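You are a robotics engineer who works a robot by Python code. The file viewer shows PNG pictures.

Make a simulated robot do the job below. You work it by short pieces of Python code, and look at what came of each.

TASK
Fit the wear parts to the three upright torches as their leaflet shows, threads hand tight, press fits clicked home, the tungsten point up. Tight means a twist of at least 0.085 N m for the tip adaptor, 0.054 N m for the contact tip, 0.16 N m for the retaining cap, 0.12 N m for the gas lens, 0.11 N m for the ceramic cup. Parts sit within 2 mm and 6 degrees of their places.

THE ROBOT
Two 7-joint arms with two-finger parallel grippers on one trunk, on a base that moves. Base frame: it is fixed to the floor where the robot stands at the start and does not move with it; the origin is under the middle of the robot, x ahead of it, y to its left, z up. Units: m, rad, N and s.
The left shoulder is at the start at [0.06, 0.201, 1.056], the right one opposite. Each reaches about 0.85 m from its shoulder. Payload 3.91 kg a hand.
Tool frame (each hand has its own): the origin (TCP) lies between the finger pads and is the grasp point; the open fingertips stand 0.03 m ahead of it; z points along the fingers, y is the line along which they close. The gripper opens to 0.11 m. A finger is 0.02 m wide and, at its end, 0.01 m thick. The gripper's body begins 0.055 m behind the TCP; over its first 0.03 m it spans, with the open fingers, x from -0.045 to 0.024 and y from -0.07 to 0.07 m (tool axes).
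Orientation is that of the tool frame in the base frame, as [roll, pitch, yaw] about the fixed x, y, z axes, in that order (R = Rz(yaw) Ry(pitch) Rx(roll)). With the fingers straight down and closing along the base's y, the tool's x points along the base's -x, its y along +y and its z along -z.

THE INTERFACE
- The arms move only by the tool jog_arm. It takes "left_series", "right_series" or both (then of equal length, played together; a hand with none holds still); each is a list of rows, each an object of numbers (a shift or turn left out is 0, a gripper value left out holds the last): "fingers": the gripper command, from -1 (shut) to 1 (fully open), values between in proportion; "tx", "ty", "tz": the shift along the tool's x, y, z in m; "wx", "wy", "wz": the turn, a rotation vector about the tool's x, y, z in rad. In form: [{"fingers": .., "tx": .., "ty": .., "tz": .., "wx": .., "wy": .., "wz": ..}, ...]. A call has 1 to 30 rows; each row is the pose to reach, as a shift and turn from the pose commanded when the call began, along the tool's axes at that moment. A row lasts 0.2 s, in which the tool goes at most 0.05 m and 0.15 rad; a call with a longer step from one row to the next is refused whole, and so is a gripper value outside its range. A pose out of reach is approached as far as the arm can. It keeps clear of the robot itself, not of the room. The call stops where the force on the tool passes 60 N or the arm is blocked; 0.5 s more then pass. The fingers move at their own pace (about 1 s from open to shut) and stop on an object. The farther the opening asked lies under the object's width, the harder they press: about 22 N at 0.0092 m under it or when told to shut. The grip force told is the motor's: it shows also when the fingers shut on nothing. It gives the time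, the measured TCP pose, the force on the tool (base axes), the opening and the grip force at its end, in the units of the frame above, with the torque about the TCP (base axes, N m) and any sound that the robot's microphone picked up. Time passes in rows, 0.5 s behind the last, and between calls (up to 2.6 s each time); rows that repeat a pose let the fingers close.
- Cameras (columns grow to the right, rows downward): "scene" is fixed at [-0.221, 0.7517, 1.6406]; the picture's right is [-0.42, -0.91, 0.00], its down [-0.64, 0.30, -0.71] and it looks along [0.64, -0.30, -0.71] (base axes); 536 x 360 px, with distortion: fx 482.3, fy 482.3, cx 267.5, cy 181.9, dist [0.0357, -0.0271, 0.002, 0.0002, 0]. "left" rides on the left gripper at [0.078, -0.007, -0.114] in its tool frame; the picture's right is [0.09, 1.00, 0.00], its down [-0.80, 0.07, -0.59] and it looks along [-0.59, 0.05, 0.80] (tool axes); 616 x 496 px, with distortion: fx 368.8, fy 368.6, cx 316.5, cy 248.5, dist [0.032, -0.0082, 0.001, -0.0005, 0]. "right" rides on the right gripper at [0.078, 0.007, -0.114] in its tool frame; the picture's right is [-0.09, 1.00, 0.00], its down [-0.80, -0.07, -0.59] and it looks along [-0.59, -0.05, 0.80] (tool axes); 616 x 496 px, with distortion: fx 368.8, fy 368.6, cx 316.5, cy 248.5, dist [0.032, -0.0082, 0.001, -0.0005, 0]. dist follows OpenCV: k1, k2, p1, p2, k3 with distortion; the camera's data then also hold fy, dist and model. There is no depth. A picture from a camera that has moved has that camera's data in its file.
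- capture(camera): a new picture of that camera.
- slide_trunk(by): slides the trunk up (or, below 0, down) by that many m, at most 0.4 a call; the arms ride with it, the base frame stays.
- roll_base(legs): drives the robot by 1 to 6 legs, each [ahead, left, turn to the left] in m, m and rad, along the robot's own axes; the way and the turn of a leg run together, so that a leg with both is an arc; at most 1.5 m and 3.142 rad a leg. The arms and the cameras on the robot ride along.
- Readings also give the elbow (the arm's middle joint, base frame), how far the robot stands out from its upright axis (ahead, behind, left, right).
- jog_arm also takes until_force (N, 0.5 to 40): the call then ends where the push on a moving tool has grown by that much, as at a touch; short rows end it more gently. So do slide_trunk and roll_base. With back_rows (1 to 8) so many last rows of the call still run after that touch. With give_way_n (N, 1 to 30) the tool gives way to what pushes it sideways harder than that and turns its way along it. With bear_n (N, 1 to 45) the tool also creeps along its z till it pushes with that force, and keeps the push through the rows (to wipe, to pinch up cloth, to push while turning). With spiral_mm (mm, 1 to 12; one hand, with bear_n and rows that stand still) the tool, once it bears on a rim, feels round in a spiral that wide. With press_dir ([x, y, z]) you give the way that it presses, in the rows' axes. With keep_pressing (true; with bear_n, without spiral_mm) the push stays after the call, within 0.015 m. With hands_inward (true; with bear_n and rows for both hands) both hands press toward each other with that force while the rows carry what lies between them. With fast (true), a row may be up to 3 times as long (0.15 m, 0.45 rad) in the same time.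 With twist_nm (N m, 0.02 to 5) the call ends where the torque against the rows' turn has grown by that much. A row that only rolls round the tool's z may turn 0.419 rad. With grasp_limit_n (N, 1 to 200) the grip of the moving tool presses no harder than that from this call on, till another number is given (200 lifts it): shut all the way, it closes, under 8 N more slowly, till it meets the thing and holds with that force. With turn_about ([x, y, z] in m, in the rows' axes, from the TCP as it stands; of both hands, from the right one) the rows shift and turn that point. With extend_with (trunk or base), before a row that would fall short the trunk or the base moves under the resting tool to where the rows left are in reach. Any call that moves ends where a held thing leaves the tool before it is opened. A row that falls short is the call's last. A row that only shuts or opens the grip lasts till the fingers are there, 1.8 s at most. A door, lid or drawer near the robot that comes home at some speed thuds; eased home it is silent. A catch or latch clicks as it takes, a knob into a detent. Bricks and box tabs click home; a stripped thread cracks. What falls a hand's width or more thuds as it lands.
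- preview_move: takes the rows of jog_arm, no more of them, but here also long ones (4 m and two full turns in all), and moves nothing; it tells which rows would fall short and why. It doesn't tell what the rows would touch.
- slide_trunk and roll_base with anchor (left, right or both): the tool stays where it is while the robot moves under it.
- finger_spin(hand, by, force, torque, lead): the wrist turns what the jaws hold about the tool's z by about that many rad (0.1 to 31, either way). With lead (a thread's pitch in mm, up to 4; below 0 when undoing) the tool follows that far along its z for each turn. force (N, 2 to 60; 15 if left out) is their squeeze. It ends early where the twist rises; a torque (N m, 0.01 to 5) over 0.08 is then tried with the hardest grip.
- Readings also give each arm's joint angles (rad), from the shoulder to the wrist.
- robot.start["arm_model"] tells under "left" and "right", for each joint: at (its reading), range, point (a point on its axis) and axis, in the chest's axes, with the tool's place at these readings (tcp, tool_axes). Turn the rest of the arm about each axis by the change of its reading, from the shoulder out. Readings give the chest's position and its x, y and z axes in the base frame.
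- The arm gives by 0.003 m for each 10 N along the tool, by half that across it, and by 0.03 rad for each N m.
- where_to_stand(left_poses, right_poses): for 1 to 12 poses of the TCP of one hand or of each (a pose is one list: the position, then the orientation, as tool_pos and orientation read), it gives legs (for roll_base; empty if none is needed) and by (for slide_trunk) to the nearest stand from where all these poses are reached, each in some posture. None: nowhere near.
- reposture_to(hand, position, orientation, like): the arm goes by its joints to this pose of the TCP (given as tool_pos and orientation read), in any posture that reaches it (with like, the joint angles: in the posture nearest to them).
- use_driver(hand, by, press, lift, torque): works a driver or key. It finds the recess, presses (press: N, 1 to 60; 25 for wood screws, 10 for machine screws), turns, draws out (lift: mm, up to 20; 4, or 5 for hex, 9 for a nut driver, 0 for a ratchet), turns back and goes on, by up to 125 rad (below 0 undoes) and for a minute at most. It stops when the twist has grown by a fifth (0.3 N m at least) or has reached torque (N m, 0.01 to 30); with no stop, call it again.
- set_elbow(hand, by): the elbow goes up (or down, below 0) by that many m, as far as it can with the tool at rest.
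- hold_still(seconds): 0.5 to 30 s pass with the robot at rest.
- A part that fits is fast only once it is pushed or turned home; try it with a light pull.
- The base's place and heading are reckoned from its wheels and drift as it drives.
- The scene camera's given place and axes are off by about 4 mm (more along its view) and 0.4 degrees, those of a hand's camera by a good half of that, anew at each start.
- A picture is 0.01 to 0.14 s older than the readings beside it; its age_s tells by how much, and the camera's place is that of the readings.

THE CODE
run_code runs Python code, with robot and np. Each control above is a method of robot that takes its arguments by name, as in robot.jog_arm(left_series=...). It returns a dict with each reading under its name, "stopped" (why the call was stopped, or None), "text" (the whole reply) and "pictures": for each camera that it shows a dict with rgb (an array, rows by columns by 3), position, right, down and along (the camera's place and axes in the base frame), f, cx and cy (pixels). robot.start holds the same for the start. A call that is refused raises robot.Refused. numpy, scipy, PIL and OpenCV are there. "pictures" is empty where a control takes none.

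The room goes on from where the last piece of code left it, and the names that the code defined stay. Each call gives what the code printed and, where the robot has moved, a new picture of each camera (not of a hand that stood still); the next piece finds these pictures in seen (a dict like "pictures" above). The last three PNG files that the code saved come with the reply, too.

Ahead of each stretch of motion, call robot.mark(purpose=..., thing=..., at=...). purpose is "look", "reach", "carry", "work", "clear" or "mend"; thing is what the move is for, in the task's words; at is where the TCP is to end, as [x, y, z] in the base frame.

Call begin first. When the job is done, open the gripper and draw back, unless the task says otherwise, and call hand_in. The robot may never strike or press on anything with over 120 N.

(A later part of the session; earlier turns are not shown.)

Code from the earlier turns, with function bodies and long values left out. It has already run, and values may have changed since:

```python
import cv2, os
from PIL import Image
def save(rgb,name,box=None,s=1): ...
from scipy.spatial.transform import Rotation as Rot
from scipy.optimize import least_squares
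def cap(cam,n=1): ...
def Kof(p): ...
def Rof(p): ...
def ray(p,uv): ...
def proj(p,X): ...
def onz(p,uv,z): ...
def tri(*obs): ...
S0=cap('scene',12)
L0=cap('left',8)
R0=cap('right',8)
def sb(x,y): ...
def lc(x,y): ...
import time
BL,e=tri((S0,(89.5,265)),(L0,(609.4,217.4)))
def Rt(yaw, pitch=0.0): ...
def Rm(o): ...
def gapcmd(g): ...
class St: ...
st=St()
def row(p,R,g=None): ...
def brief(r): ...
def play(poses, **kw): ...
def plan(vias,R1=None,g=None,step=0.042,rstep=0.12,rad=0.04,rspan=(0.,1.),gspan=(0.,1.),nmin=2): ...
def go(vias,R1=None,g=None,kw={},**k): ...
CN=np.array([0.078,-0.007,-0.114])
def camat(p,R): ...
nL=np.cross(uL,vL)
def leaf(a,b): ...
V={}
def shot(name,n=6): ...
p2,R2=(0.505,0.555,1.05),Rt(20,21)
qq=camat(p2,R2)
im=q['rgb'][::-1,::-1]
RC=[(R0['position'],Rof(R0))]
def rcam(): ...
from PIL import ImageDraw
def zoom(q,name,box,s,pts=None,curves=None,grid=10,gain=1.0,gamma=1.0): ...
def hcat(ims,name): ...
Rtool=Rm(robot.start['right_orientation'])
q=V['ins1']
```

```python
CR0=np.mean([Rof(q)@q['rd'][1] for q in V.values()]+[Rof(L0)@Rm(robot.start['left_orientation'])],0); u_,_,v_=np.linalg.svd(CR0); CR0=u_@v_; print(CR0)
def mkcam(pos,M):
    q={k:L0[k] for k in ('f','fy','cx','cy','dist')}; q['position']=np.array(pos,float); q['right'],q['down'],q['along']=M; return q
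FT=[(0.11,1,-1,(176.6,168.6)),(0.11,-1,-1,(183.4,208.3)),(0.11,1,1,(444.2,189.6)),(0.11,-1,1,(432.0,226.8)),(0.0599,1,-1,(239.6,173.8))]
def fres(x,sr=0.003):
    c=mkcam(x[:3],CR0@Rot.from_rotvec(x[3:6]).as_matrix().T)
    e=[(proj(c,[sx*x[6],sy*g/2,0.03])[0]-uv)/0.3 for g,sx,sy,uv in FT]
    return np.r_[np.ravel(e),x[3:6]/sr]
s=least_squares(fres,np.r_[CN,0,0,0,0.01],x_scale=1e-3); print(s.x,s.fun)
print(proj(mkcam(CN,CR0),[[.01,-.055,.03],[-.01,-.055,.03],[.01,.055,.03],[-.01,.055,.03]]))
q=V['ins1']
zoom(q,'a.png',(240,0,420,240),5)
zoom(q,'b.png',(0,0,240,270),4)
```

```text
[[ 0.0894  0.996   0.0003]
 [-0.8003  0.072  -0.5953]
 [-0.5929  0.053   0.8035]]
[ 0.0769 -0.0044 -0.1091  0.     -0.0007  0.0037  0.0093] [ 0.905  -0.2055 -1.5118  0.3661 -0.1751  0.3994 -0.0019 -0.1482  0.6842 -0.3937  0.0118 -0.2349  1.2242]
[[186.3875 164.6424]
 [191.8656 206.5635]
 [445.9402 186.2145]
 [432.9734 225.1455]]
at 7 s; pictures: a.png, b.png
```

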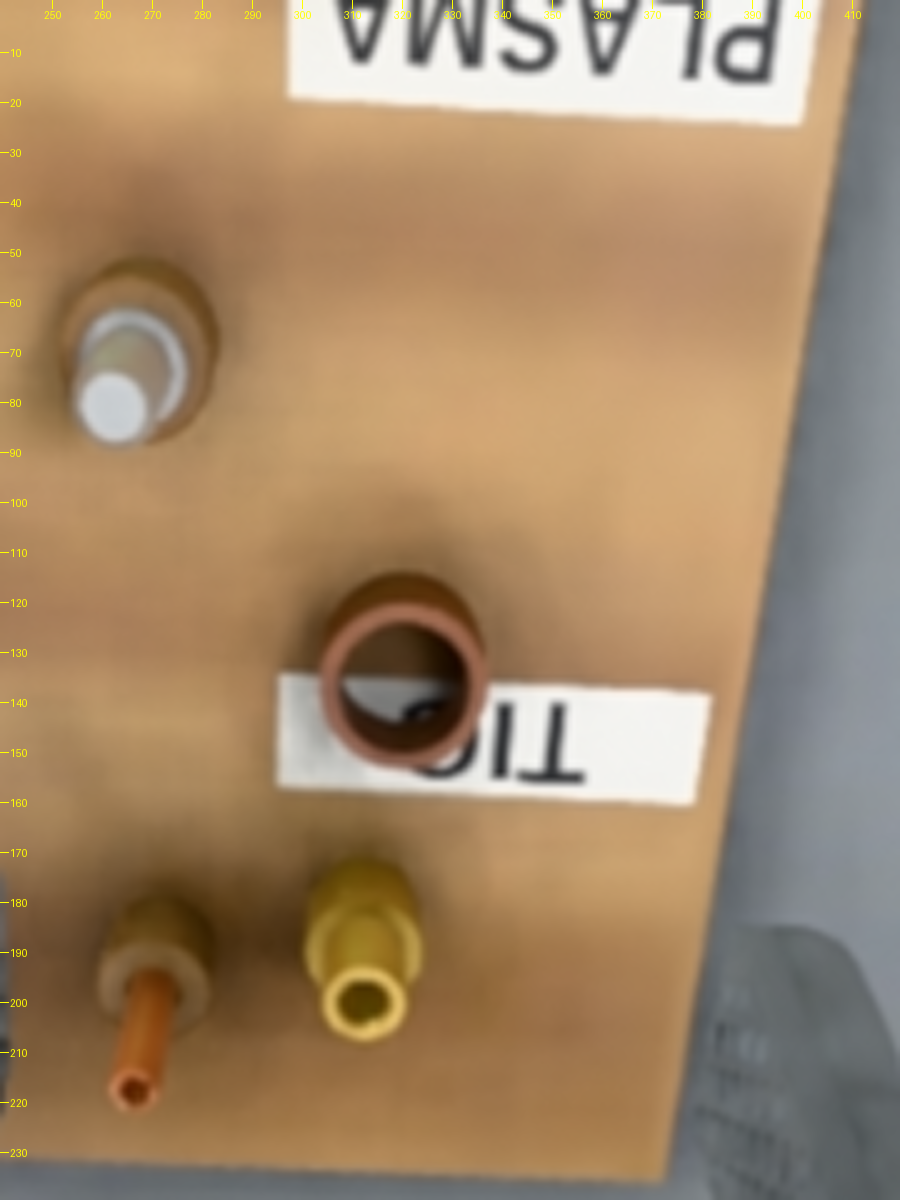

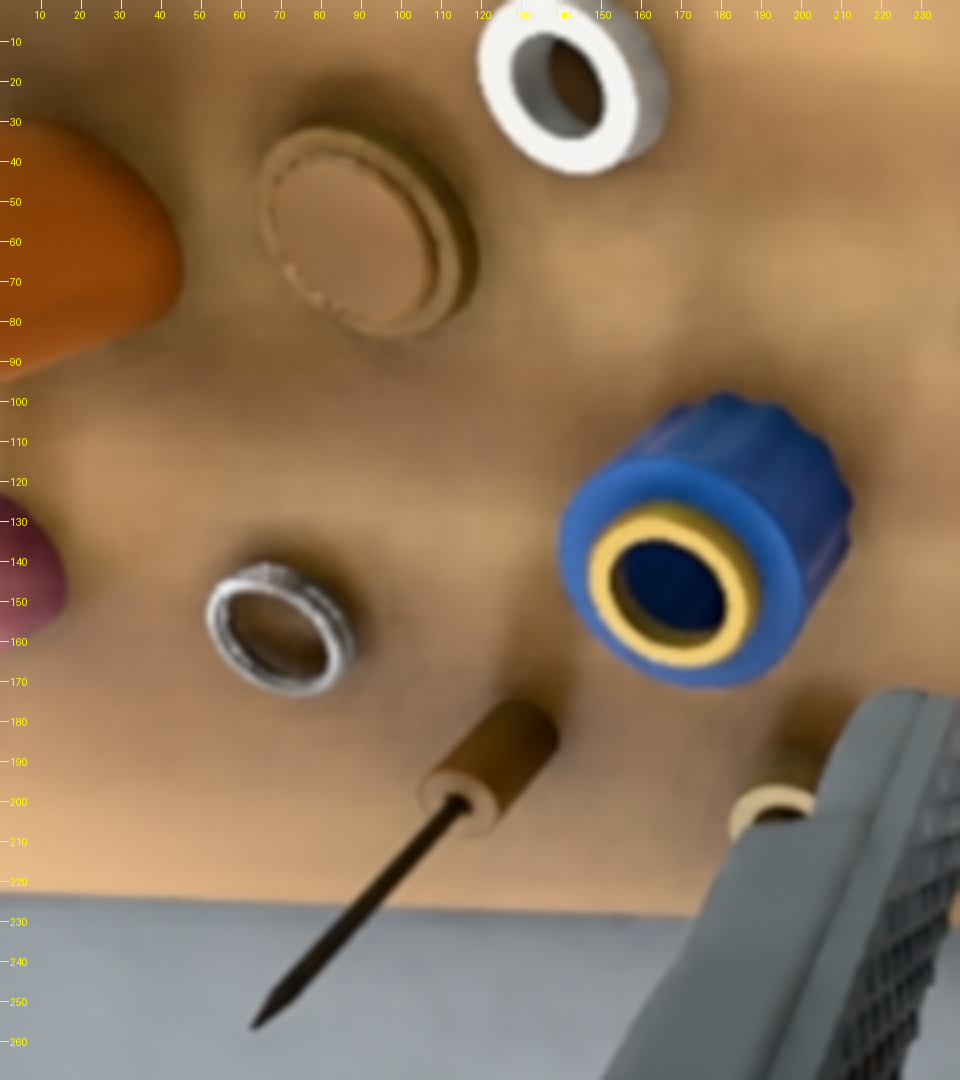

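```python
from scipy.ndimage import map_coordinates, gaussian_filter
import scipy.sparse as sp, scipy.sparse.linalg as spl
PAR={}; PRI={}; FEAT={}; OBS={}; VIEW={}
def setp(n,v,s=None):
    PAR[n]=float(v)
    if s is not None: PRI[n]=(float(v),s)
def rv(w): return cv2.Rodrigues(np.array(w,float))[0]
def lg(R): return Rot.from_matrix(R).as_rotvec()
def vnames(v): return [f'{v}.{i}' for i in range(6)]
def addview(v,q,kind='left'):
    VIEW[v]=dict(q=q,kind=kind,R0=Rof(q),p0=np.array(q['position'],float))
    for i,n in enumerate(vnames(v)):
        setp(n,0)
        if kind!='left': PRI[n]=(0,0.005 if i<3 else 0.008)
    if kind=='left' and 'E.0' in PAR:
        E=[PAR[n] for n in vnames('E')]; d=np.r_[Rof(q).T@np.array(E[:3]),Rof(q).T@np.array(E[3:])]
        for n,x in zip(vnames(v),d): PAR[n]=x
def vpose(v,x=None):
    x=np.array([PAR[n] for n in vnames(v)]) if x is None else x; W=VIEW[v]
    return W['p0']+x[:3], W['R0']@rv(x[3:6]).T      # position, rows = camera axes
def vcam(v):
    q=dict(VIEW[v]['q']); p,M=vpose(v); q['position']=p; q['right'],q['down'],q['along']=M; return q
# E: true camera in the given camera's axes.  H: fingertip frame -> camera.  tipz: fingertips ahead of the TCP
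for i,n in enumerate(vnames('E')): setp(n,0,0.003 if i<3 else 0.004)
for n,x in zip(vnames('H'),[0.0769,-0.0044,-0.1391,0,0,0]): setp(n,x)
for n in vnames('H')[3:]: PRI[n]=(0,0.004)
setp('tipz',0.028,0.003); setp('fw',0.0093)
def Hmat(h): return CR0@rv(h[3:6]).T
def tipframe(v,x=None,h=None):
    p,M=vpose(v,x); h=np.array([PAR[n] for n in vnames('H')]) if h is None else h
    R=M.T@Hmat(h); return p-R@h[:3],R
def circ(name,xy,z,r,pol=0,arc=None,views=None):
    # xy, z, r: parameter names; pol +1: brighter inside; arc: 'near','far' or None
    FEAT[name]=dict(t='c',p=[xy+'.x',xy+'.y',z,r,name+'.b'],pol=pol,arc=arc,on=True,views=views); setp(name+'.b',0,0.15)
def line(name,a,b,z,pol=0):
    FEAT[name]=dict(t='l',p=[a+'.x',a+'.y',b+'.x',b+'.y',z,name+'.b'],pol=pol,on=True,views=None); setp(name+'.b',0,0.15)
def pt2(n,X,s=0.01): setp(n+'.x',X[0],s); setp(n+'.y',X[1],s)
def curve(f,cam,step=1.5):
    F=FEAT[f]; x=[PAR[n] for n in F['p']]; o=cam['position']
    if F['t']=='c':
        c=np.array(x[:3]); n=int(np.clip(2*np.pi*x[3]*cam['f']/np.linalg.norm(c-o)/step,12,70)); a=np.arange(n)*2*np.pi/n
        N=np.stack([np.cos(a),np.sin(a),0*a],1); X=c+x[3]*N; Tn=np.stack([-np.sin(a),np.cos(a),0*a],1)
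        if F['arc']:
            d=(o-c)[:2]; d/=np.linalg.norm(d); k=N[:,:2]@d; m=k>0.15 if F['arc']=='near' else k<-0.15; X,N,Tn=X[m],N[m],Tn[m]
    else:
        A=np.array([x[0],x[1],x[4]]);B=np.array([x[2],x[3],x[4]]); L=np.linalg.norm(B-A); t=(B-A)/L
        n=int(np.clip(L/0.002,6,60)); s=np.linspace(0.002,L-0.002,n); X=A+s[:,None]*t; N=np.tile([t[1],-t[0],0],(n,1)); Tn=np.tile(t,(n,1))
    if ((X-o)@cam['along']<0.03).any():
        m=(X-o)@cam['along']>=0.03; X,N,Tn=X[m],N[m],Tn[m]
    if len(X)==0: return np.zeros((0,2)),np.zeros((0,2)),X
    uv=proj(cam,X); tt=proj(cam,X+1e-4*Tn)-uv; nn=proj(cam,X+1e-4*N)-uv
    n2=np.stack([tt[:,1],-tt[:,0]],1); n2/=np.linalg.norm(n2,axis=1)[:,None]; n2*=np.sign((n2*nn).sum(1))[:,None]
    return uv,n2,X
def gmask(q,kind):
    H,W=q['rgb'].shape[:2]; m=np.ones((H,W),np.uint8)
    if kind in('left','right'):
        h=np.array([PAR[n] for n in vnames('H')]); c=mkcam(h[:3],Hmat(h)); g=q.get('gap',0.11)
        mm=np.ones((H,W),np.uint8)
        for s in(-1,1):
            for (z0,z1,t0,t1) in((0.0005,-0.018,0.009,0.013),(-0.018,-0.085,0.020,0.026)):
                X=[[sx*w,s*(g/2+y),z] for sx in(-1,1) for z,t,w in((z0,t0,0.0098),(z1,t1,0.0115)) for y in(0,t)]
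                cv2.fillConvexPoly(mm,cv2.convexHull(np.round(proj(c,X)).astype(np.int32)),0)
        cv2.fillPoly(mm,[np.array([[0,272],[W,312],[W,H],[0,H]],np.int32)],0)
        if kind=='right': mm=cv2.erode(np.roll(mm[:,::-1],17,1),np.ones((13,13),np.uint8))
        m=cv2.erode(mm,np.ones((7,7),np.uint8))
    m[:3]=0;m[-3:]=0;m[:,:3]=0;m[:,-3:]=0
    for poly in q.get('hide',[]): cv2.fillConvexPoly(m,cv2.convexHull(np.round(np.array(poly)).astype(np.int32)),0)
    return m
def prep(q):
    if 'G' not in q:
        a=q['f32'] if 'f32' in q else q['rgb'].astype(np.float32)
        Y=a@np.array([.299,.587,.114],np.float32); ch=np.stack([Y,0.5*(a[...,0]-Y),0.5*(a[...,2]-Y)],-1)
        q['G']=np.stack([gaussian_filter(ch,(.7,.7,0),order=(0,1,0)),gaussian_filter(ch,(.7,.7,0),order=(1,0,0))],0)[:,:320 if a.shape[0]>400 else 999].astype(np.float16)
    return q['G'].astype(np.float32)
def gsample(G,uv,n,order=1):
    co=[uv[...,1],uv[...,0]]
    return np.stack([map_coordinates(G[0,...,c],co,order=order,mode='nearest',prefilter=False)*n[...,0]+map_coordinates(G[1,...,c],co,order=order,mode='nearest',prefilter=False)*n[...,1] for c in range(3)],-1)
def strength(g,pol):
    m=np.linalg.norm(g,axis=-1)
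    return m if pol==0 else m*np.clip(0.6-pol*g[...,0]/(m+1e-6),0,1)
def inmask(m,uv):
    i=np.round(uv).astype(int); ok=(i[:,0]>=0)&(i[:,0]<m.shape[1])&(i[:,1]>=0)&(i[:,1]<m.shape[0]); ok[ok]=m[i[ok,1],i[ok,0]]>0; return ok
def coarse(G,items,w):
    sh=np.array([(a,b) for a in np.arange(-w,w+.1,.5) for b in np.arange(-w,w+.1,.5)]); sc=np.zeros(len(sh))
    for uv,n,pol in items: sc+=np.sqrt(strength(gsample(G,uv[None]+sh[:,None],n[None]),pol)).sum(1)
    sc*=1-0.05*(sh**2).sum(1)/w**2
    return sh[np.argmax(sc)]
def edges(G,uv,n,pol,w=1.5,thr=3.5):
    s=np.arange(-w-.6,w+.61,.2); g=strength(gsample(G,uv[:,None]+s[None,:,None]*n[:,None],n[:,None],3),pol)
    pk=(g[:,1:-1]>=g[:,:-2])&(g[:,1:-1]>g[:,2:]); sc=np.where(pk,g[:,1:-1]*np.exp(-.5*(s[1:-1]/w)**2),0); i=np.argmax(sc,1)+1; j=np.arange(len(uv))
    a,b,c=g[j,i-1],g[j,i],g[j,i+1]; ok=(sc.max(1)>0)&(b>thr); t=s[i]+.2*.5*(a-c)/np.minimum(a-2*b+c,-1e-6)
    return (uv+t[:,None]*n)[ok],b[ok]
def measure(v,feats=None,w=1.5,cw=0,group=True):
    cam=vcam(v); q=VIEW[v]['q']; G=prep(q); m=gmask(q,VIEW[v]['kind']); grp={}
    for f in feats or FEAT:
        F=FEAT[f]
        if feats is None and not F['on']: continue
        if F['views'] is not None and not F['views'](v): continue
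        uv,n,X=curve(f,cam); OBS.pop((v,f),None)
        if len(uv)==0: continue
        ok=inmask(m,uv)&~occluded(cam,X,f)
        if ok.sum()<(6 if F['t']=='l' else max(6,0.35*len(uv))): continue
        grp.setdefault(f.split('_')[0] if group else 'all',[]).append((f,uv[ok],n[ok],F['pol']))
    for k,it in grp.items():
        sh=coarse(G,[i[1:] for i in it],cw) if cw else np.zeros(2)
        for f,uv,n,pol in it:
            e,b=edges(G,uv+sh,n,pol,w)
            if len(e)>=5:
                nrm=cv2.undistortPoints(e[:,None].astype(float),Kof(q),np.array(q['dist'],float))[:,0]
                OBS[(v,f)]=dict(uv=e,n=np.c_[nrm,np.ones(len(e))],w=np.clip(b/12,.3,1)/0.25*np.sqrt(min(1,14/len(e))))
SOLID={}   # name -> function giving (x,y,[(z0,z1,r),..]) of things that hide others
def occluded(cam,X,f):
    o=cam['position']; out=np.zeros(len(X),bool); own=f.split('_')[0]
    for k,fn in SOLID.items():
        if k==own: continue
        x,y,segs=fn()
        for z0,z1,r in segs:
            za=np.maximum(z0,X[:,2]+1e-4); t0=(za-X[:,2])/(o[2]-X[:,2]); t1=(z1-X[:,2])/(o[2]-X[:,2]); d=(o-X)[:,:2]; a=np.array([x,y])-X[:,:2]
            t=np.clip((a*d).sum(1)/(d*d).sum(1),t0,np.maximum(t1,t0)); out|=(t1>t0)&(np.linalg.norm(a-t[:,None]*d,axis=1)<r+0.0012)
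    return out
def ores(v,f,ob,x):
    p,M=vpose(v,x[:6]); y=x[6:]; d=ob['n']@M; F=FEAT[f]; z=y[2] if F['t']=='c' else y[4]
    t=(z-p[2])/d[:,2]; X=p[:2]+t[:,None]*d[:,:2]
    if F['t']=='c': e=X-y[:2]; L=np.linalg.norm(e,axis=1); N=e/L[:,None]; r=L-y[3]
    else:
        tt=y[2:4]-y[:2]; tt=tt/np.linalg.norm(tt); N=np.tile([tt[1],-tt[0]],(len(X),1)); r=((X-y[:2])*N).sum(1)
    nd=(N*d[:,:2]).sum(1)/d[:,2]; J=np.stack([t*(N@M[k,:2]-nd*M[k,2]) for k in(0,1)],1)
    return r/np.linalg.norm(J,axis=1)*VIEW[v]['q']['f']-y[-1]
SIG=dict(gp=0.0005,gr=0.001,tp=0.0008,tr=0.0016)
def blocks():
    B=[]
    for (v,f),ob in OBS.items(): B.append((vnames(v)+FEAT[f]['p'],(lambda x,v=v,f=f,ob=ob:ores(v,f,ob,x)),ob['w']))
    for v,W in VIEW.items():
        if W['kind']!='left': continue
        B.append((vnames(v)+vnames('E'),(lambda x,W=W:np.r_[(W['R0']@x[:3]-x[6:9])/SIG['gp'],(W['R0']@x[3:6]-x[9:12])/SIG['gr']]),None))
        def ft(x,v=v,W=W):
            p,R=tipframe(v,x[:6],x[6:12]); return np.r_[(p-R[:,2]*x[12]-W['q']['rd'][0])/SIG['tp'],lg(R@W['q']['rd'][1].T)/SIG['tr']]
        B.append((vnames(v)+vnames('H')+['tipz'],ft,None))
    def ff(x):
        c=mkcam(x[:3],Hmat(x[:6])); return np.ravel([(proj(c,[sx*x[6],sy*g/2,0])[0]-uv)/0.35 for g,sx,sy,uv in FT])
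    B.append((vnames('H')+['fw'],ff,None))
    return B+EXTRA
EXTRA=[]
def solve(free=None,it=5,cov=False,rob=0.35):
    names=[n for n in PAR if free is None or free(n)]; ix={n:i for i,n in enumerate(names)}; B=[b for b in blocks() if any(n in ix for n in b[0])]
    for k in range(it):
        A=np.zeros((len(names),)*2); g=np.zeros(len(names))
        for ns,fn,w in B:
            x=np.array([PAR[n] for n in ns]); r=fn(x); js=[j for j,n in enumerate(ns) if n in ix]; J=np.empty((len(r),len(js)))
            for c,j in enumerate(js): y=x.copy(); y[j]+=1e-6; J[:,c]=(fn(y)-r)/1e-6
            if w is not None: ww=w/np.sqrt(1+(r/(rob*(3 if k==0 else 1)))**2); J=J*ww[:,None]; r=r*ww
            ii=np.array([ix[ns[j]] for j in js]); np.add.at(A,(ii[:,None],ii[None]),J.T@J); np.add.at(g,ii,J.T@r)
        for n,i in ix.items():
            if n in PRI: A[i,i]+=1/PRI[n][1]**2; g[i]+=(PAR[n]-PRI[n][0])/PRI[n][1]**2
            else: A[i,i]+=1e2
        dx=-np.linalg.solve(A,g)
        for n,i in ix.items(): PAR[n]+=dx[i]
    if cov:
        global SD; SD=dict(zip(names,np.sqrt(np.diag(np.linalg.inv(A)))))
def rms(v):
    r=[ores(v,f,ob,np.array([PAR[n] for n in vnames(v)+FEAT[f]['p']])) for (vv,f),ob in OBS.items() if vv==v]
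    return (len(r),round(float(np.median(np.abs(np.concatenate(r)))),3)) if r else None
def overlay(v,name,box,s,**k):
    cam=vcam(v); fs=[f for (vv,f) in OBS if vv==v]
    return zoom(VIEW[v]['q'],name,box,s,curves=[np.concatenate([OBS[(v,f)]['uv'] for f in fs]),np.concatenate([curve(f,cam)[0][::2] for f in fs])],**k)
L0['rd']=(np.array(robot.start['left_tool_pos']),Rm(robot.start['left_orientation'])); L0['gap']=0.11
q=V['ins1']
for k,a,b in (('trayB',(372.5,236),lc(1182,760)),('tig1',(382,138.5),lc(1110,575)),('tig2',(378,160.5),lc(1120,615)),('tig4',(295,157),lc(945,663)),('pl2',(399.7,24.7),lc(1055,395)),('pl3',(297,19.2),lc(866,452)),('ins',(320.4,136.5),lc(980,620)),('cap',(167,147),lc(716,753)),('adapt',(312.3,200),lc(1008,746)),('bolt',(502.5,108.5),(415.5,189))):
    print(k,tri((q,a),(L0,b)))
```

```text
trayB (array([0.5154, 0.5055, 0.8794]), [0.00025781591064585104, 0.0002578159106457224])
tig1 (array([0.4499, 0.4708, 0.8788]), [0.00016047860465907634, 0.00016047860465912933])
tig2 (array([0.4629, 0.4761, 0.8799]), [0.00019874005079464462, 0.0001987400507947067])
tig4 (array([0.4858, 0.4266, 0.8787]), [0.001004513971067237, 0.0010045139710672102])
pl2 (array([0.3948, 0.4459, 0.8759]), [0.00043667678202146537, 0.00043667678202159667])
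pl3 (array([0.4178, 0.3955, 0.8743]), [0.001097298514649437, 0.0010972985146494064])
ins (array([0.4635, 0.4337, 0.8878]), [0.0007993294215565443, 0.0007993294215565512])
cap (array([0.5003, 0.3584, 0.9122]), [0.001306245570506633, 0.0013062455705067824])
adapt (array([0.494 , 0.4444, 0.9085]), [0.00023176956446565065, 0.000231769564465673])
bolt (array([0.4025, 0.525 , 0.8785]), [0.0001906513104618881, 0.0001906513104618507])
at 7 s; pictures: none, as the robot has not moved
```

```python
addview('L0',L0); addview('ins1',V['ins1']); addview('S0',S0,'scene'); R0['gap']=0.11; addview('R0',R0,'right')
def rc(x,y): return (390+(x+.5)/5-.5,(y+.5)/5-.5)
def s3(x,y): return ((x+.5)/3-.5,(y+.5)/3-.5)
def sb2(x,y): return (110+(x+.5)/6-.5,190+(y+.5)/6-.5)
def l4(x,y): return (330+(x+.5)/4-.5,50+(y+.5)/4-.5)
setp('zt',0.87); setp('zp',0.87)
PTS={ # name: (z parameter, {view:uv})
'tA':('zt',dict(S0=sb(552,833),L0=lc(970,42))),
'tB':('zt',dict(S0=sb(48,510),L0=lc(1182,760),ins1=(372.5,236))),
'tC':('zt',dict(S0=sb(600,82),R0=rc(330,1268))),
'tD':('zt',dict(S0=sb(1077,320),R0=rc(47,575))),
'g1':('zt',dict(L0=lc(1110,575),ins1=(382,138.5))),'g2':('zt',dict(L0=lc(1120,615),ins1=(378,160.5),S0=sb(203,595))),'g3':('zt',dict(L0=lc(945,663),ins1=(295,157))),'g4':('zt',dict(L0=lc(934,623),ins1=(295.4,134.3))),
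'p1':('zt',dict(L0=lc(1043,346),S0=sb(366,700))),'p2':('zt',dict(L0=lc(1055,395),ins1=(399.7,24.7),S0=sb(338,680))),'p3':('zt',dict(L0=lc(866,452),ins1=(297,19.2),S0=sb(437,590))),
'm1':('zt',dict(L0=lc(961,76),S0=sb(540,812))),'m2':('zt',dict(L0=lc(976,131),S0=sb(510,789))),'m3':('zt',dict(L0=lc(772,203),S0=sb(612,697))),'m4':('zt',dict(L0=lc(752,150),S0=sb(643,717))),
'ins':('ins.z',dict(S0=sb(285,513),L0=lc(980,620),ins1=(320.4,136.5))),
'cap':('cap.z',dict(S0=sb(429,343),L0=lc(716,753),ins1=(167,147))),
'adapt':('adapt.z',dict(S0=sb(218,437),L0=lc(1008,746),ins1=(312.3,200))),
'diff':('diff.z',dict(S0=sb(560,446),L0=lc(615,565),ins1=(139,21),R0=rc(1085,537))),
'lens':('lens.z',dict(S0=sb(762,361),L0=lc(305,562),R0=rc(713,583))),
'noz':('noz.z',dict(S0=sb(644,194),L0=lc(376,824),R0=rc(888,884))),
'tip':('tip.z',dict(S0=sb(743,428),L0=lc(407,465),R0=rc(938,397))),
'elec':('elec.z',dict(S0=sb(414,468),L0=lc(844,598),ins1=(262.3,81))),
'collet':('collet.z',dict(S0=sb(254,366),L0=lc(928,812),ins1=(266.4,217.5))),
'spring':('spring.z',dict(S0=sb(501,286),L0=lc(526,809),ins1=(68,158))),
'swirl':('swirl.z',dict(S0=sb(320,337),L0=lc(783,829))),
'shield':('shield.z',dict(S0=sb(642,540),L0=lc(617,384))),
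'gask':('gask.z',dict(S0=sb(486,620),L0=lc(858,374))),
'cup':('cup.z',dict(S0=sb(594,152),L0=lc(360,917))),
'pnoz':('pnoz.z',dict(S0=sb(750,215),L0=lc(184,768))),
'oring':('oring.z',dict(S0=sb(651,187),L0=lc(264,862))),
'guide':('guide.z',dict(S0=sb(870,338),R0=rc(430,617))),
'wst':('wst.z',dict(S0=sb(416,268),L0=lc(636,858),ins1=(114.3,200.5),R0=rc(1000,962))),
'tung':('tung.z',dict(S0=sb(420,148),ins1=(62,257))),
'disc':('disc.z',dict(S0=sb(572,388),L0=lc(541,638),ins1=(88,58.5),R0=rc(925,675))),
'TIG':('TIG.z',dict(S0=sb2(745,121),L0=l4(558,562))),
'PLA':('PLA.z',dict(S0=sb2(518,282),L0=l4(940,470))),
'b1':('b.z',dict(S0=sb2(941,299),L0=l4(302,362))),
'b2':('b.z',dict(L0=l4(342,555),ins1=(502.5,108.5))),
'q1':('zp',dict(S0=sb2(926,340),L0=l4(337,328))),'q2':('zp',dict(S0=sb2(886,308),L0=l4(349,385))),'q3':('zp',dict(S0=sb2(754,428),L0=l4(545,316))),'q4':('zp',dict(S0=sb2(795,463),L0=l4(540,262))),
'r1':('zp',dict(S0=sb2(732,521),L0=l4(638,230))),'r2':('zp',dict(S0=sb2(688,487),L0=l4(645,289))),'r3':('zp',dict(S0=sb2(538,622),L0=l4(862,215))),'r4':('zp',dict(S0=sb2(583,661),L0=l4(861,152))),
's1':('zp',dict(S0=sb2(512,728),L0=l4(971,119))),'s2':('zp',dict(S0=sb2(467,689),L0=l4(968,182))),
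}
def ptblock(v,n,zn,uv,s=0.4):
    q=VIEW[v]['q']; nr=cv2.undistortPoints(np.array([[uv]],float),Kof(q),np.array(q['dist'],float))[0,0]
    def fn(x):
        p,M=vpose(v,x[:6]); c=M@(x[6:9]-p); return (c[:2]/c[2]-nr)*q['f']
    return (vnames(v)+[n+'.x',n+'.y',zn],fn,np.ones(2)/s)
PB={}
for n,(zn,o) in PTS.items():
    X,_=tri(*[(VIEW[v]['q'],uv) for v,uv in o.items()]); pt2(n,X,0.03)
    if zn not in PAR: setp(zn,X[2])
    for v,uv in o.items(): PB[(n,v)]=ptblock(v,n,zn,uv)
EXTRA[:]=PB.values()
solve(it=8,cov=True,rob=1.0)
for n,(zn,o) in PTS.items():
    print(n,np.array([PAR[n+'.x'],PAR[n+'.y'],PAR[zn]]),round((PAR[zn]-PAR['zt'])*1e3,1),{v:np.round(PB[(n,v)][1](np.array([PAR[k] for k in PB[(n,v)][0]])),1).tolist() for v in o})
for v in list(VIEW)+['E','H']: print(v,np.array([PAR[n] for n in vnames(v)]),np.array([SD[n] for n in vnames(v)]))
print(PAR['tipz'],SD['tipz'],SD['zt'])
```

```text
tA [0.3032 0.4127 0.8693] 0.0 {'S0': [0.2, -0.2], 'L0': [0.1, -0.0]}
tB [0.5213 0.5106 0.8693] 0.0 {'S0': [-0.3, -0.6], 'L0': [-0.2, -0.3], 'ins1': [0.1, -0.0]}
tC [0.665  0.1913 0.8693] 0.0 {'S0': [0.1, 0.0], 'R0': [0.0, 0.0]}
tD [0.4461 0.0957 0.8693] 0.0 {'S0': [-0.0, -0.6], 'R0': [0.0, -0.1]}
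g1 [0.4535 0.4751 0.8693] 0.0 {'L0': [-0.1, -0.6], 'ins1': [-0.0, 0.2]}
g2 [0.4674 0.4809 0.8693] 0.0 {'L0': [0.1, -0.6], 'ins1': [-0.1, 0.0], 'S0': [-4.6, -3.2]}
g3 [0.4905 0.43   0.8693] 0.0 {'L0': [0.3, -0.1], 'ins1': [-0.1, -0.0]}
g4 [0.4764 0.4239 0.8693] 0.0 {'L0': [-0.3, 0.1], 'ins1': [0.1, -0.0]}
p1 [0.3828 0.4437 0.8693] 0.0 {'L0': [0.1, 0.1], 'S0': [0.2, 0.0]}
p2 [0.3963 0.449  0.8693] 0.0 {'L0': [-0.1, -0.5], 'ins1': [-0.0, 0.1], 'S0': [-0.2, -0.2]}
p3 [0.4194 0.398  0.8693] 0.0 {'L0': [0.2, -0.1], 'ins1': [-0.2, -0.0], 'S0': [-0.3, 0.3]}
m1 [0.3119 0.4117 0.8693] 0.0 {'L0': [0.2, 0.2], 'S0': [0.6, 0.0]}
m2 [0.3253 0.4171 0.8693] 0.0 {'L0': [0.0, 0.1], 'S0': [0.1, 0.1]}
m3 [0.3484 0.3654 0.8693] 0.0 {'L0': [-0.2, -0.2], 'S0': [-0.4, -0.2]}
m4 [0.3351 0.3595 0.8693] 0.0 {'L0': [0.0, -0.1], 'S0': [-0.0, -0.1]}
ins [0.4662 0.4364 0.8829] 13.5 {'S0': [0.2, 0.4], 'L0': [0.1, 0.5], 'ins1': [-0.0, -0.1]}
cap [0.5004 0.3607 0.9111] 41.8 {'S0': [0.1, 0.2], 'L0': [0.3, -0.1], 'ins1': [-0.1, 0.0]}
adapt [0.5002 0.4482 0.8979] 28.5 {'S0': [0.1, 0.1], 'L0': [-0.2, -0.1], 'ins1': [0.1, 0.1]}
diff [0.4558 0.3272 0.8829] 13.5 {'S0': [-0.0, 0.0], 'L0': [0.1, 0.1], 'ins1': [-0.1, 0.1], 'R0': [-0.0, -0.3]}
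lens [0.4546 0.2406 0.8946] 25.2 {'S0': [0.0, -0.2], 'L0': [0.1, -0.3], 'R0': [0.0, 0.1]}
noz [0.5068 0.2673 0.9464] 77.0 {'S0': [0.1, 0.2], 'L0': [-0.1, -0.1], 'R0': [0.1, 0.2]}
tip [0.417  0.2724 0.9028] 33.5 {'S0': [0.2, 0.2], 'L0': [0.0, -0.0], 'R0': [0.1, 0.1]}
elec [0.4477 0.3937 0.9052] 35.9 {'S0': [-0.0, 0.2], 'L0': [0.1, 0.2], 'ins1': [-0.0, -0.1]}
collet [0.5177 0.4254 0.9106] 41.3 {'S0': [0.1, 0.1], 'L0': [-0.1, -0.1], 'ins1': [0.0, 0.1]}
spring [0.5565 0.299  0.874 ] 4.7 {'S0': [-0.2, 0.0], 'L0': [-0.0, 0.1], 'ins1': [-0.0, -0.0]}
swirl [0.5497 0.3831 0.8839] 14.6 {'S0': [-0.0, -0.0], 'L0': [-0.0, -0.0]}
shield [0.3954 0.3271 0.888 ] 18.7 {'S0': [-0.1, -0.0], 'L0': [-0.0, -0.0]}
gask [0.3909 0.3925 0.8793] 10.0 {'S0': [0.1, 0.0], 'L0': [0.0, 0.0]}
cup [0.5653 0.2543 0.9213] 52.0 {'S0': [0.0, 0.1], 'L0': [0.0, 0.1]}
pnoz [0.5352 0.1964 0.8911] 21.7 {'S0': [0.0, 0.0], 'L0': [-0.0, 0.0]}
oring [0.5856 0.2121 0.8748] 5.4 {'S0': [-0.0, -0.0], 'L0': [-0.0, -0.0]}
guide [0.4617 0.1848 0.8789] 9.5 {'S0': [0.0, 0.0], 'R0': [0.0, 0.0]}
wst [0.559  0.3366 0.8952] 25.9 {'S0': [-0.1, 0.0], 'L0': [-0.1, 1.2], 'ins1': [0.1, -0.2], 'R0': [-0.0, -0.0]}
tung [0.5583 0.3367 0.9552] 85.9 {'S0': [0.1, 0.1], 'ins1': [-0.0, 0.0]}
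disc [0.4874 0.3049 0.8784] 9.1 {'S0': [-0.2, -0.2], 'L0': [0.0, 0.8], 'ins1': [0.1, -0.2], 'R0': [-0.1, -0.0]}
TIG [0.3535 0.5565 0.9716] 102.3 {'S0': [0.2, 0.2], 'L0': [0.0, 0.1]}
PLA [0.3143 0.6423 0.9817] 112.3 {'S0': [0.3, 0.4], 'L0': [0.1, 0.3]}
b1 [0.3362 0.4984 0.8728] 3.4 {'S0': [0.1, 0.2], 'L0': [0.0, 0.1]}
b2 [0.4042 0.529  0.8728] 3.4 {'L0': [0.0, 0.1], 'ins1': [0.0, -0.0]}
q1 [0.3253 0.5083 0.8694] 0.1 {'S0': [0.4, -0.0], 'L0': [0.2, 0.1]}
q2 [0.3435 0.5164 0.8694] 0.1 {'S0': [-0.3, 0.1], 'L0': [-0.2, -0.1]}
q3 [0.316  0.5744 0.8694] 0.1 {'S0': [0.2, 0.3], 'L0': [0.0, 0.2]}
q4 [0.2991 0.5672 0.8694] 0.1 {'S0': [0.1, -0.3], 'L0': [0.2, -0.1]}
r1 [0.2871 0.5942 0.8694] 0.1 {'S0': [-0.1, -0.2], 'L0': [-0.0, -0.1]}
r2 [0.3047 0.6028 0.8694] 0.1 {'S0': [-0.4, 0.1], 'L0': [-0.3, -0.1]}
r3 [0.2775 0.6615 0.8694] 0.1 {'S0': [0.0, 0.2], 'L0': [-0.0, 0.1]}
r4 [0.2597 0.653  0.8694] 0.1 {'S0': [0.2, -0.3], 'L0': [0.2, -0.0]}
s1 [0.248  0.6807 0.8694] 0.1 {'S0': [-0.4, -0.4], 'L0': [-0.1, -0.3]}
s2 [0.2654 0.6888 0.8694] 0.1 {'S0': [-0.3, -0.0], 'L0': [-0.2, -0.2]}
L0 [ 0.0018  0.0012 -0.0015  0.0046  0.0035 -0.0013] [0.0007 0.0007 0.0019 0.0016 0.0016 0.0015]
ins1 [ 0.0022  0.0011 -0.0013  0.0019  0.0035 -0.0024] [0.0006 0.0006 0.0019 0.0019 0.002  0.0016]
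S0 [ 0.0007 -0.0012 -0.0027  0.0025 -0.0061  0.0008] [0.0025 0.003  0.0031 0.0029 0.0028 0.002 ]
R0 [ 0.0025  0.0018  0.0006 -0.0024  0.0001 -0.0004] [0.0025 0.0029 0.0031 0.0055 0.0048 0.0042]
E [0.0005 0.0009 0.0024 0.0026 0.0021 0.0038] [0.0007 0.0013 0.0016 0.0018 0.0018 0.0016]
H [ 0.0764 -0.0051 -0.1393 -0.0032  0.0028  0.0012] [0.0003 0.0003 0.0002 0.0018 0.0019 0.0013]
0.02589687308950049 0.0019270546325580189 0.002205752175372212
at 7 s; pictures: none, as the robot has not moved
```

```python
del PB[('g2','S0')]; EXTRA[:]=PB.values(); solve(it=3,cov=True,rob=1.0)
TZ=0.026
def sync(v):
    # offset of the real fingertip frame from the commanded pose
    p,R=tipframe(v); cp,cR=VIEW[v]['q']['cmd']; st.off=p-(cp+cR[:,2]*TZ); st.dR=lg(R@cR.T); return p,R
def tcp(tip,R=None):
    R=st.R if R is None else R; return np.array(tip,float)-st.off-R[:,2]*TZ
def xy(n): return np.array([PAR[n+'.x'],PAR[n+'.y']])
print(sync('ins1'),st.off,st.dR)
t=tcp([*xy('ins'),0.903])
robot.mark(purpose='reach',thing='insulator',at=[float(x) for x in t])
r=go([t],g=0.036,step=0.03)
q=shot('ins2'); addview('ins2',q)
zoom(q,'a.png',(140,0,500,300),4)
```

```text
(array([0.4667, 0.4313, 0.9656]), array([[-0.9272, -0.3746, -0.0025],
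       [-0.3746,  0.9272, -0.0009],
       [ 0.0026,  0.0001, -1.    ]])) [-0.0013 -0.0027  0.0016] [-0.0009  0.0025  0.    ]
t 8.8 pos [0.4668 0.4364 0.9272] d(mm) [-0.7 -2.7 -0.2] dR(mrad) [ 4.3  1.7 -1.4] F [0.5, 0.3, 0.9] T [0.02, -0.04, 0.0] gap 0.0359 grip 0.1 stop None
   > left joints allow a turn about the tool's z of: [3.491, -3.84]
at 9 s; pictures: scene, left, a.png
```

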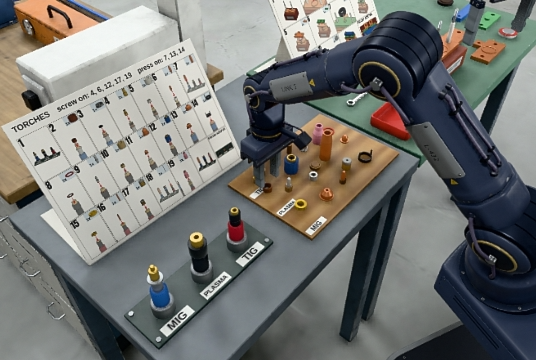

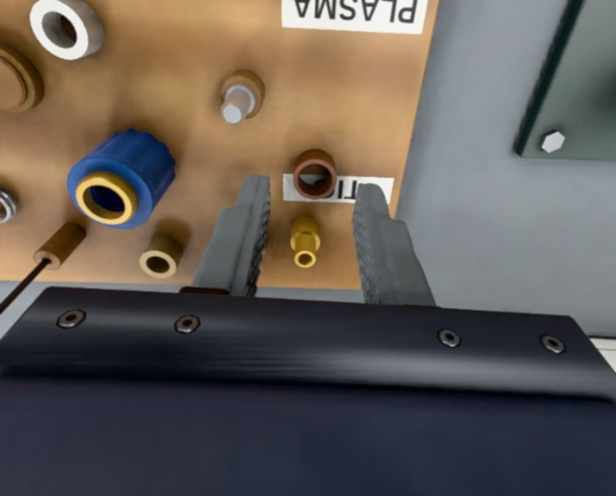

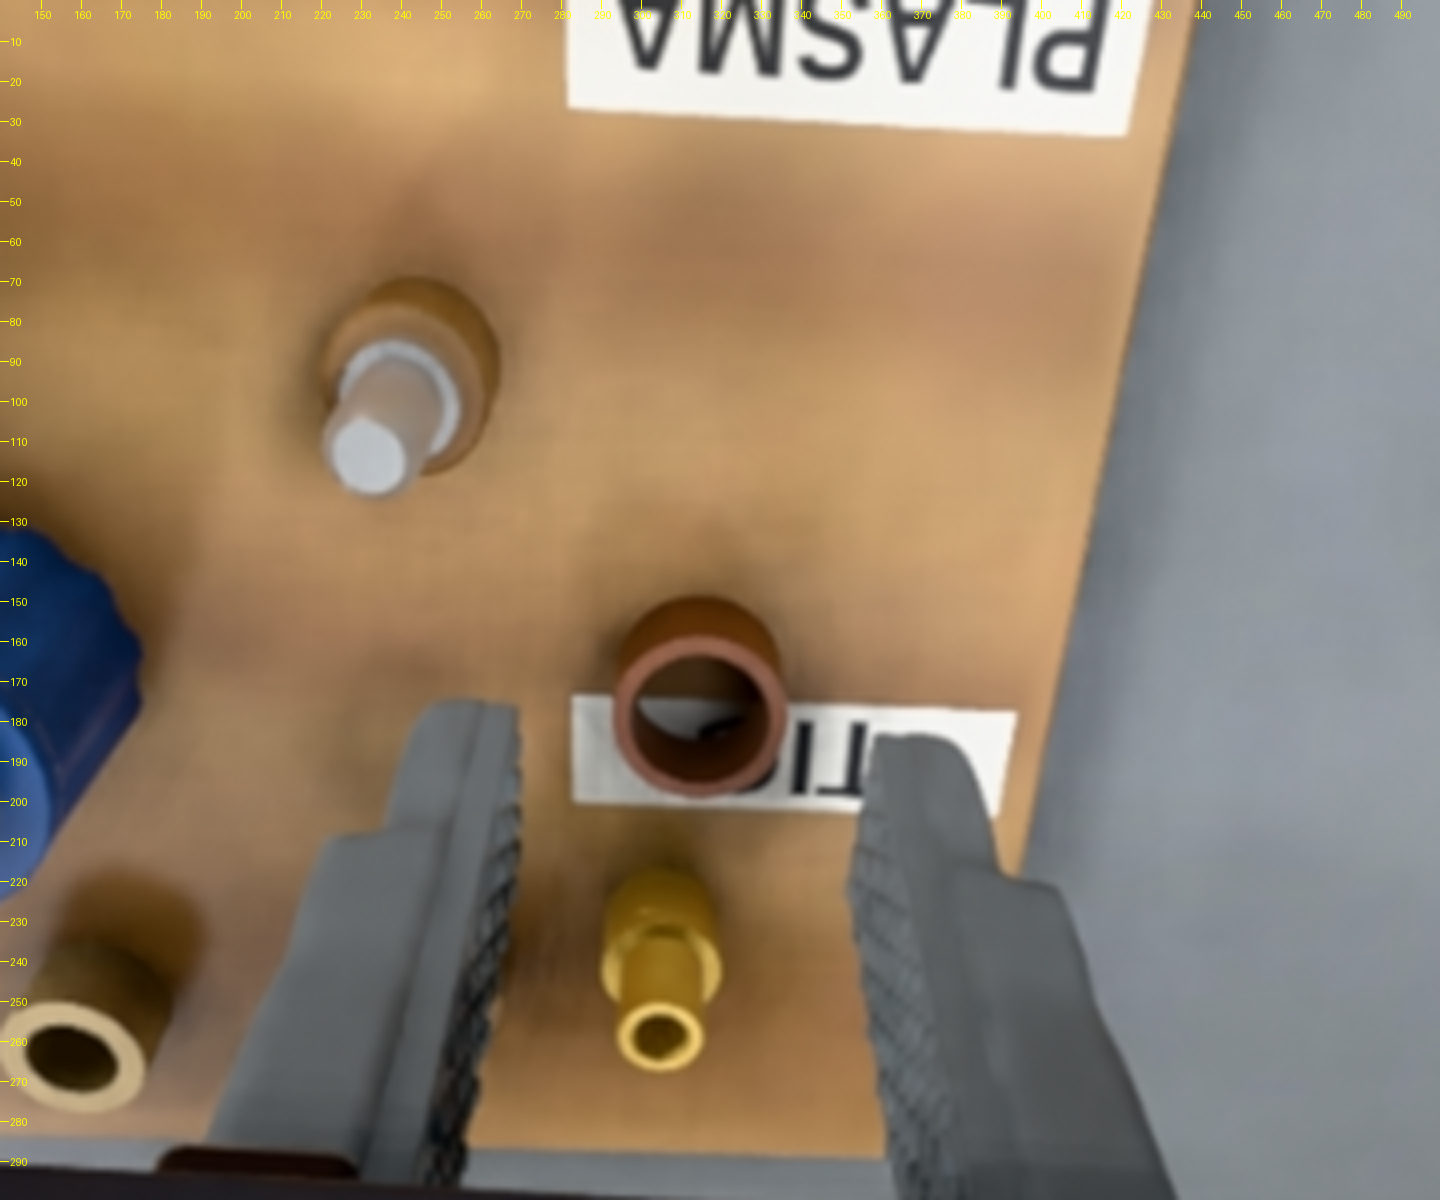

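```python
for n,uv in dict(g4=(282.6,173.3),g1=(393.6,177.6),g3=(283,200),p2=(421.3,33.6),p3=(281.3,26.6),ins=(314.3,178.8),adapt=(304.4,258.8),swirl=(157.3,264),elec=(231.5,113.5),b2=(553,141.5)).items():
    PB[(n,'ins2')]=ptblock('ins2',n,PTS[n][0],uv)
FT+= [(0.0359,1,-1,(269.0,176.0)),(0.0359,1,1,(357.8,183.0))]
EXTRA[:]=PB.values(); solve(it=4,rob=1.0)
def radial(v,n,z,rmax=0.02,thr=4):
    cam=vcam(v); G=prep(VIEW[v]['q']); m=gmask(VIEW[v]['q'],VIEW[v]['kind']); a=np.arange(48)*2*np.pi/48; N=np.stack([np.cos(a),np.sin(a),0*a],1); rs=np.arange(0.001,rmax,0.0001); out=[]
    for r_ in rs:
        X=np.r_[xy(n),z]+r_*N; uv=proj(cam,X); nn=proj(cam,X+1e-4*N)-uv; nn/=np.linalg.norm(nn,axis=1)[:,None]; ok=inmask(m,uv)
        out.append(np.median(gsample(G,uv[ok],nn[ok])[:,0]) if ok.sum()>8 else 0)
    o=np.array(out); return [(round(rs[i]*1e3,1),round(float(o[i]),1)) for i in range(1,len(o)-1) if abs(o[i])>thr and abs(o[i])>=abs(o[i-1]) and abs(o[i])>abs(o[i+1])]
for n,v in (('ins','ins2'),('adapt','ins2'),('swirl','ins2'),('elec','ins2'),('cap','ins1'),('diff','ins1'),('spring','ins1'),('collet','ins1'),('lens','R0'),('noz','R0'),('guide','R0'),('gask','L0'),('shield','L0'),('cup','L0'),('oring','L0'),('PLA','L0'),('TIG','L0')):
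    print(n,round((PAR[n+'.z']-PAR['zt'])*1e3,1),radial(v,n,PAR[n+'.z']))
print(PAR['zt'],sync('ins2'),st.off)
```

```text
ins 13.6 [(np.float64(1.9), -6.5), (np.float64(2.3), -5.4), (np.float64(2.8), -5.9), (np.float64(8.0), 19.0), (np.float64(8.4), 18.2), (np.float64(9.3), 4.6), (np.float64(9.5), 4.8), (np.float64(10.1), -4.3), (np.float64(13.8), 4.3)]
adapt 28.5 [(np.float64(3.4), 46.1), (np.float64(5.2), -33.4)]
swirl 13.6 [(np.float64(5.8), 51.5), (np.float64(9.4), -21.2)]
elec 35.6 [(np.float64(3.1), -19.0)]
cap 41.6 [(np.float64(5.7), 8.2), (np.float64(7.2), 50.4), (np.float64(8.1), 41.4), (np.float64(9.9), -27.7), (np.float64(10.3), -26.2), (np.float64(10.6), -26.6)]
diff 13.4 [(np.float64(5.7), 55.9), (np.float64(9.6), -44.7)]
spring 4.6 [(np.float64(7.1), 26.9), (np.float64(8.1), 20.1), (np.float64(8.9), 11.5), (np.float64(9.3), -7.2), (np.float64(9.8), -14.8), (np.float64(10.2), -13.6), (np.float64(11.0), -5.8), (np.float64(11.2), -5.3), (np.float64(11.4), -5.0)]
collet 41.0 [(np.float64(1.7), 25.5), (np.float64(3.4), -5.3)]
lens 25.1 [(np.float64(2.4), 45.0), (np.float64(2.6), 45.0), (np.float64(9.8), -26.3)]
noz 76.9 [(np.float64(7.3), 49.5), (np.float64(10.6), -24.1)]
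guide 9.5 [(np.float64(3.5), -4.9), (np.float64(3.9), -4.9), (np.float64(7.3), -5.4), (np.float64(7.6), -5.2), (np.float64(8.6), -5.0), (np.float64(8.8), -5.0), (np.float64(9.2), -5.1), (np.float64(9.6), -4.8), (np.float64(9.9), -4.7), (np.float64(10.2), -4.7), (np.float64(10.6), -4.5), (np.float64(12.8), 4.7), (np.float64(13.1), 4.9), (np.float64(13.7), 8.7), (np.float64(14.3), 9.8), (np.float64(14.6), 9.9), (np.float64(17.9), 13.2), (np.float64(18.4), 11.5), (np.float64(18.6), 11.5)]
gask 9.9 [(np.float64(7.0), 48.4), (np.float64(7.5), 47.4), (np.float64(12.9), -33.3), (np.float64(17.6), 5.0), (np.float64(18.7), 5.3)]
shield 18.6 [(np.float64(2.2), 49.6), (np.float64(2.4), 49.9), (np.float64(6.8), -20.2)]
cup 51.7 [(np.float64(4.8), 47.2), (np.float64(9.8), -10.8), (np.float64(10.0), -10.5)]
oring 5.3 [(np.float64(9.5), -12.1), (np.float64(9.7), -12.2), (np.float64(10.1), -12.7), (np.float64(15.0), 19.9), (np.float64(15.2), 20.1), (np.float64(15.8), 20.6)]
PLA 112.3 [(np.float64(4.2), 45.9), (np.float64(10.7), -24.1)]
TIG 102.2 [(np.float64(3.8), 42.6), (np.float64(6.7), -49.4), (np.float64(10.0), 4.8)]
0.8694187379551855 (array([0.4674, 0.436 , 0.9016]), array([[-0.9275, -0.3738, -0.0027],
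       [-0.3738,  0.9275,  0.0043],
       [ 0.0009,  0.005 , -1.    ]])) [-0.0001 -0.0031  0.0001]
at 9 s; pictures: none, as the robot has not moved
```

```python
def poly(name,ps,z,pol):
    X=np.array([xy(p) for p in ps]); A=np.sum(X[:,0]*np.roll(X[:,1],-1)-np.roll(X[:,0],-1)*X[:,1])
    if A<0: ps=ps[::-1]
    for i in range(len(ps)): line(f'{name}_{i}',ps[i],ps[(i+1)%len(ps)],z,pol)
pt2('p4',xy('p1')+xy('p3')-xy('p2'),0.01); pt2('s3',xy('s2')+xy('r3')-xy('r2'),0.01); pt2('s4',xy('s1')+xy('r4')-xy('r1'),0.01)
setp('zl',PAR['zt']+0.0002)
LINK=[(['zl','zt'],lambda x:np.array([(x[0]-x[1]-0.0002)/0.0003]),None)]
poly('tray',['tA','tB','tC','tD'],'zt',0)
poly('lg',['g1','g2','g3','g4'],'zl',1); poly('lp',['p1','p2','p3','p4'],'zl',1); poly('lm',['m1','m2','m3','m4'],'zl',1)
poly('lq',['q1','q2','q3','q4'],'zp',1); poly('lr',['r1','r2','r3','r4'],'zp',1); poly('ls',['s1','s2','s3','s4'],'zp',1)
def rim(n,tag,r,pol,z=None,arc=None):
    setp(f'{n}.r{tag}',r*1e-3,0.001); circ(f'{n}_{tag}',n,z or n+'.z',f'{n}.r{tag}',pol,arc)
for n,ri,ro,po in (('ins',8.1,10.2,0),('adapt',3.4,5.2,1),('swirl',5.8,9.4,1),('cap',7.6,10.5,1),('diff',5.7,9.6,1),('spring',7.8,10,1),('collet',1.7,3.2,0),('lens',2.5,9.8,1),('noz',7.3,10.4,1),('gask',7.2,12.9,1),('cup',4.8,7.3,0),('PLA',4.2,10.7,1),('TIG',3.8,6.7,1),('shield',2.3,None,0)):
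    rim(n,'i',ri,-1)
    if ro: rim(n,'o',ro,po)
rim('elec','o',3.1,1)
for n,r_ in dict(ins=10.2,adapt=7.6,swirl=9.4,cap=17.5,diff=9.6,spring=10,collet=6.5,lens=10,noz=13,gask=13,cup=13,shield=15,elec=8,tip=6,wst=6,tung=1.5,pnoz=11,guide=18,oring=14).items():
    SOLID[n]=(lambda n=n,r_=r_:(PAR[n+'.x'],PAR[n+'.y'],[(PAR['zt'],PAR[n+'.z'],r_*1e-3)]))
SOLID['TIG']=lambda:(PAR['TIG.x'],PAR['TIG.y'],[(0.87,0.895,0.023),(0.895,0.935,0.016),(0.935,PAR['TIG.z'],0.011)])
SOLID['PLA']=lambda:(PAR['PLA.x'],PAR['PLA.y'],[(0.87,0.895,0.023),(0.895,PAR['PLA.z'],0.017)])
for f in FEAT:
    if not f.startswith(('tray','l')) or f.startswith('lens'): FEAT[f]['views']=(lambda v:v!='S0')
for k in PB: PB[k]=(PB[k][0],PB[k][1],np.ones(2)/(1.5 if k[1]!='S0' else 0.6))
EXTRA[:]=list(PB.values())+LINK
t0=time.time()
for rep in range(2):
    for v in VIEW: measure(v,w=1.2)
    solve(it=3,cov=True)
print(time.time()-t0)
def report(ns):
    for n in ns: print(n,np.round(xy(n),5),'h',round((PAR[n+'.z']-PAR['zt'])*1e3,2),{k.split('.')[1]:round(PAR[k]*1e3,2) for k in PAR if k.startswith(n+'.r')},{k.split('.')[1]:round((PAR[k]-PAR['zt'])*1e3,2) for k in PAR if k.startswith(n+'.z') and k!=n+'.z'})
PARTS='ins spring adapt diff tip noz oring elec swirl pnoz cap shield guide gask collet lens tung cup TIG PLA'.split()
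report(PARTS)
for v in list(VIEW)+['E','H']: print(v,rms(v),np.array([PAR[n] for n in vnames(v)]),np.array([SD[n] for n in vnames(v)]))
print(PAR['tipz'],PAR['zt'],PAR['zl'],PAR['zp'])
overlay('ins2','a.png',(0,0,440,300),3.5); overlay('L0','b.png',(160,90,616,310),3.5)
```

```text
3.922097682952881
ins [0.4674 0.4375] h 12.46 {'ri': np.float64(8.18), 'ro': np.float64(10.37)} {}
spring [0.5579 0.2992] h 4.83 {'ri': np.float64(8.39), 'ro': np.float64(9.96)} {}
adapt [0.501 0.449] h 28.06 {'ri': np.float64(3.56), 'ro': np.float64(5.05)} {}
diff [0.4563 0.3273] h 12.78 {'ri': np.float64(5.9), 'ro': np.float64(9.46)} {}
tip [0.4182 0.2723] h 32.68 {} {}
noz [0.5078 0.2672] h 76.2 {'ri': np.float64(7.39), 'ro': np.float64(10.43)} {}
oring [0.5865 0.2121] h 4.33 {} {}
elec [0.4482 0.3941] h 34.65 {'ro': np.float64(3.2)} {}
swirl [0.5502 0.3838] h 13.72 {'ri': np.float64(6.07), 'ro': np.float64(9.29)} {}
pnoz [0.5362 0.1963] h 20.79 {} {}
cap [0.5026 0.3607] h 40.02 {'ri': np.float64(8.01), 'ro': np.float64(10.14)} {}
shield [0.395  0.3273] h 19.02 {'ri': np.float64(2.29)} {}
guide [0.4629 0.1844] h 8.54 {} {}
gask [0.3911 0.3929] h 10.49 {'ri': np.float64(7.1), 'ro': np.float64(13.02)} {}
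collet [0.5205 0.4265] h 37.79 {'ri': np.float64(1.53), 'ro': np.float64(3.48)} {}
lens [0.4555 0.2404] h 24.04 {'ri': np.float64(2.51), 'ro': np.float64(9.65)} {}
tung [0.5606 0.3361] h 84.38 {} {}
cup [0.566  0.2545] h 51.38 {'ri': np.float64(4.8), 'ro': np.float64(7.3)} {}
TIG [0.3534 0.5565] h 102.86 {'ri': np.float64(3.8), 'ro': np.float64(7.09)} {}
PLA [0.3138 0.6425] h 114.06 {'ri': np.float64(4.37), 'ro': np.float64(10.93)} {}
L0 (51, 0.094) [ 0.0016  0.001  -0.0016  0.0059  0.004  -0.0012] [0.0006 0.0006 0.0019 0.001  0.001  0.0013]
ins1 (20, 0.088) [ 0.0023  0.0012 -0.0008  0.0038  0.0042 -0.0026] [0.0005 0.0005 0.0019 0.0013 0.0014 0.0014]
S0 (26, 0.08) [ 0.001  -0.0031 -0.0024  0.0034 -0.0051  0.0026] [0.0014 0.0016 0.0025 0.0015 0.0017 0.0014]
R0 (9, 0.077) [ 0.0043 -0.0002 -0.0002 -0.0018 -0.0006  0.0059] [0.0015 0.002  0.0021 0.0034 0.0024 0.0023]
ins2 (17, 0.084) [ 0.0013  0.0013 -0.0015  0.0038  0.0047 -0.0016] [0.0005 0.0005 0.0019 0.0013 0.0013 0.0014]
E None [0.0005 0.0008 0.0022 0.0026 0.0034 0.0048] [0.0006 0.0012 0.0015 0.0013 0.0013 0.0013]
H None [ 0.0762 -0.0055 -0.1392 -0.0052  0.0034  0.0007] [0.0002 0.0002 0.0002 0.0013 0.0014 0.0012]
0.025588331970950597 0.8687641758376846 0.8689084088354184 0.8698429273962702
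at 9 s; pictures: a.png, b.png
```

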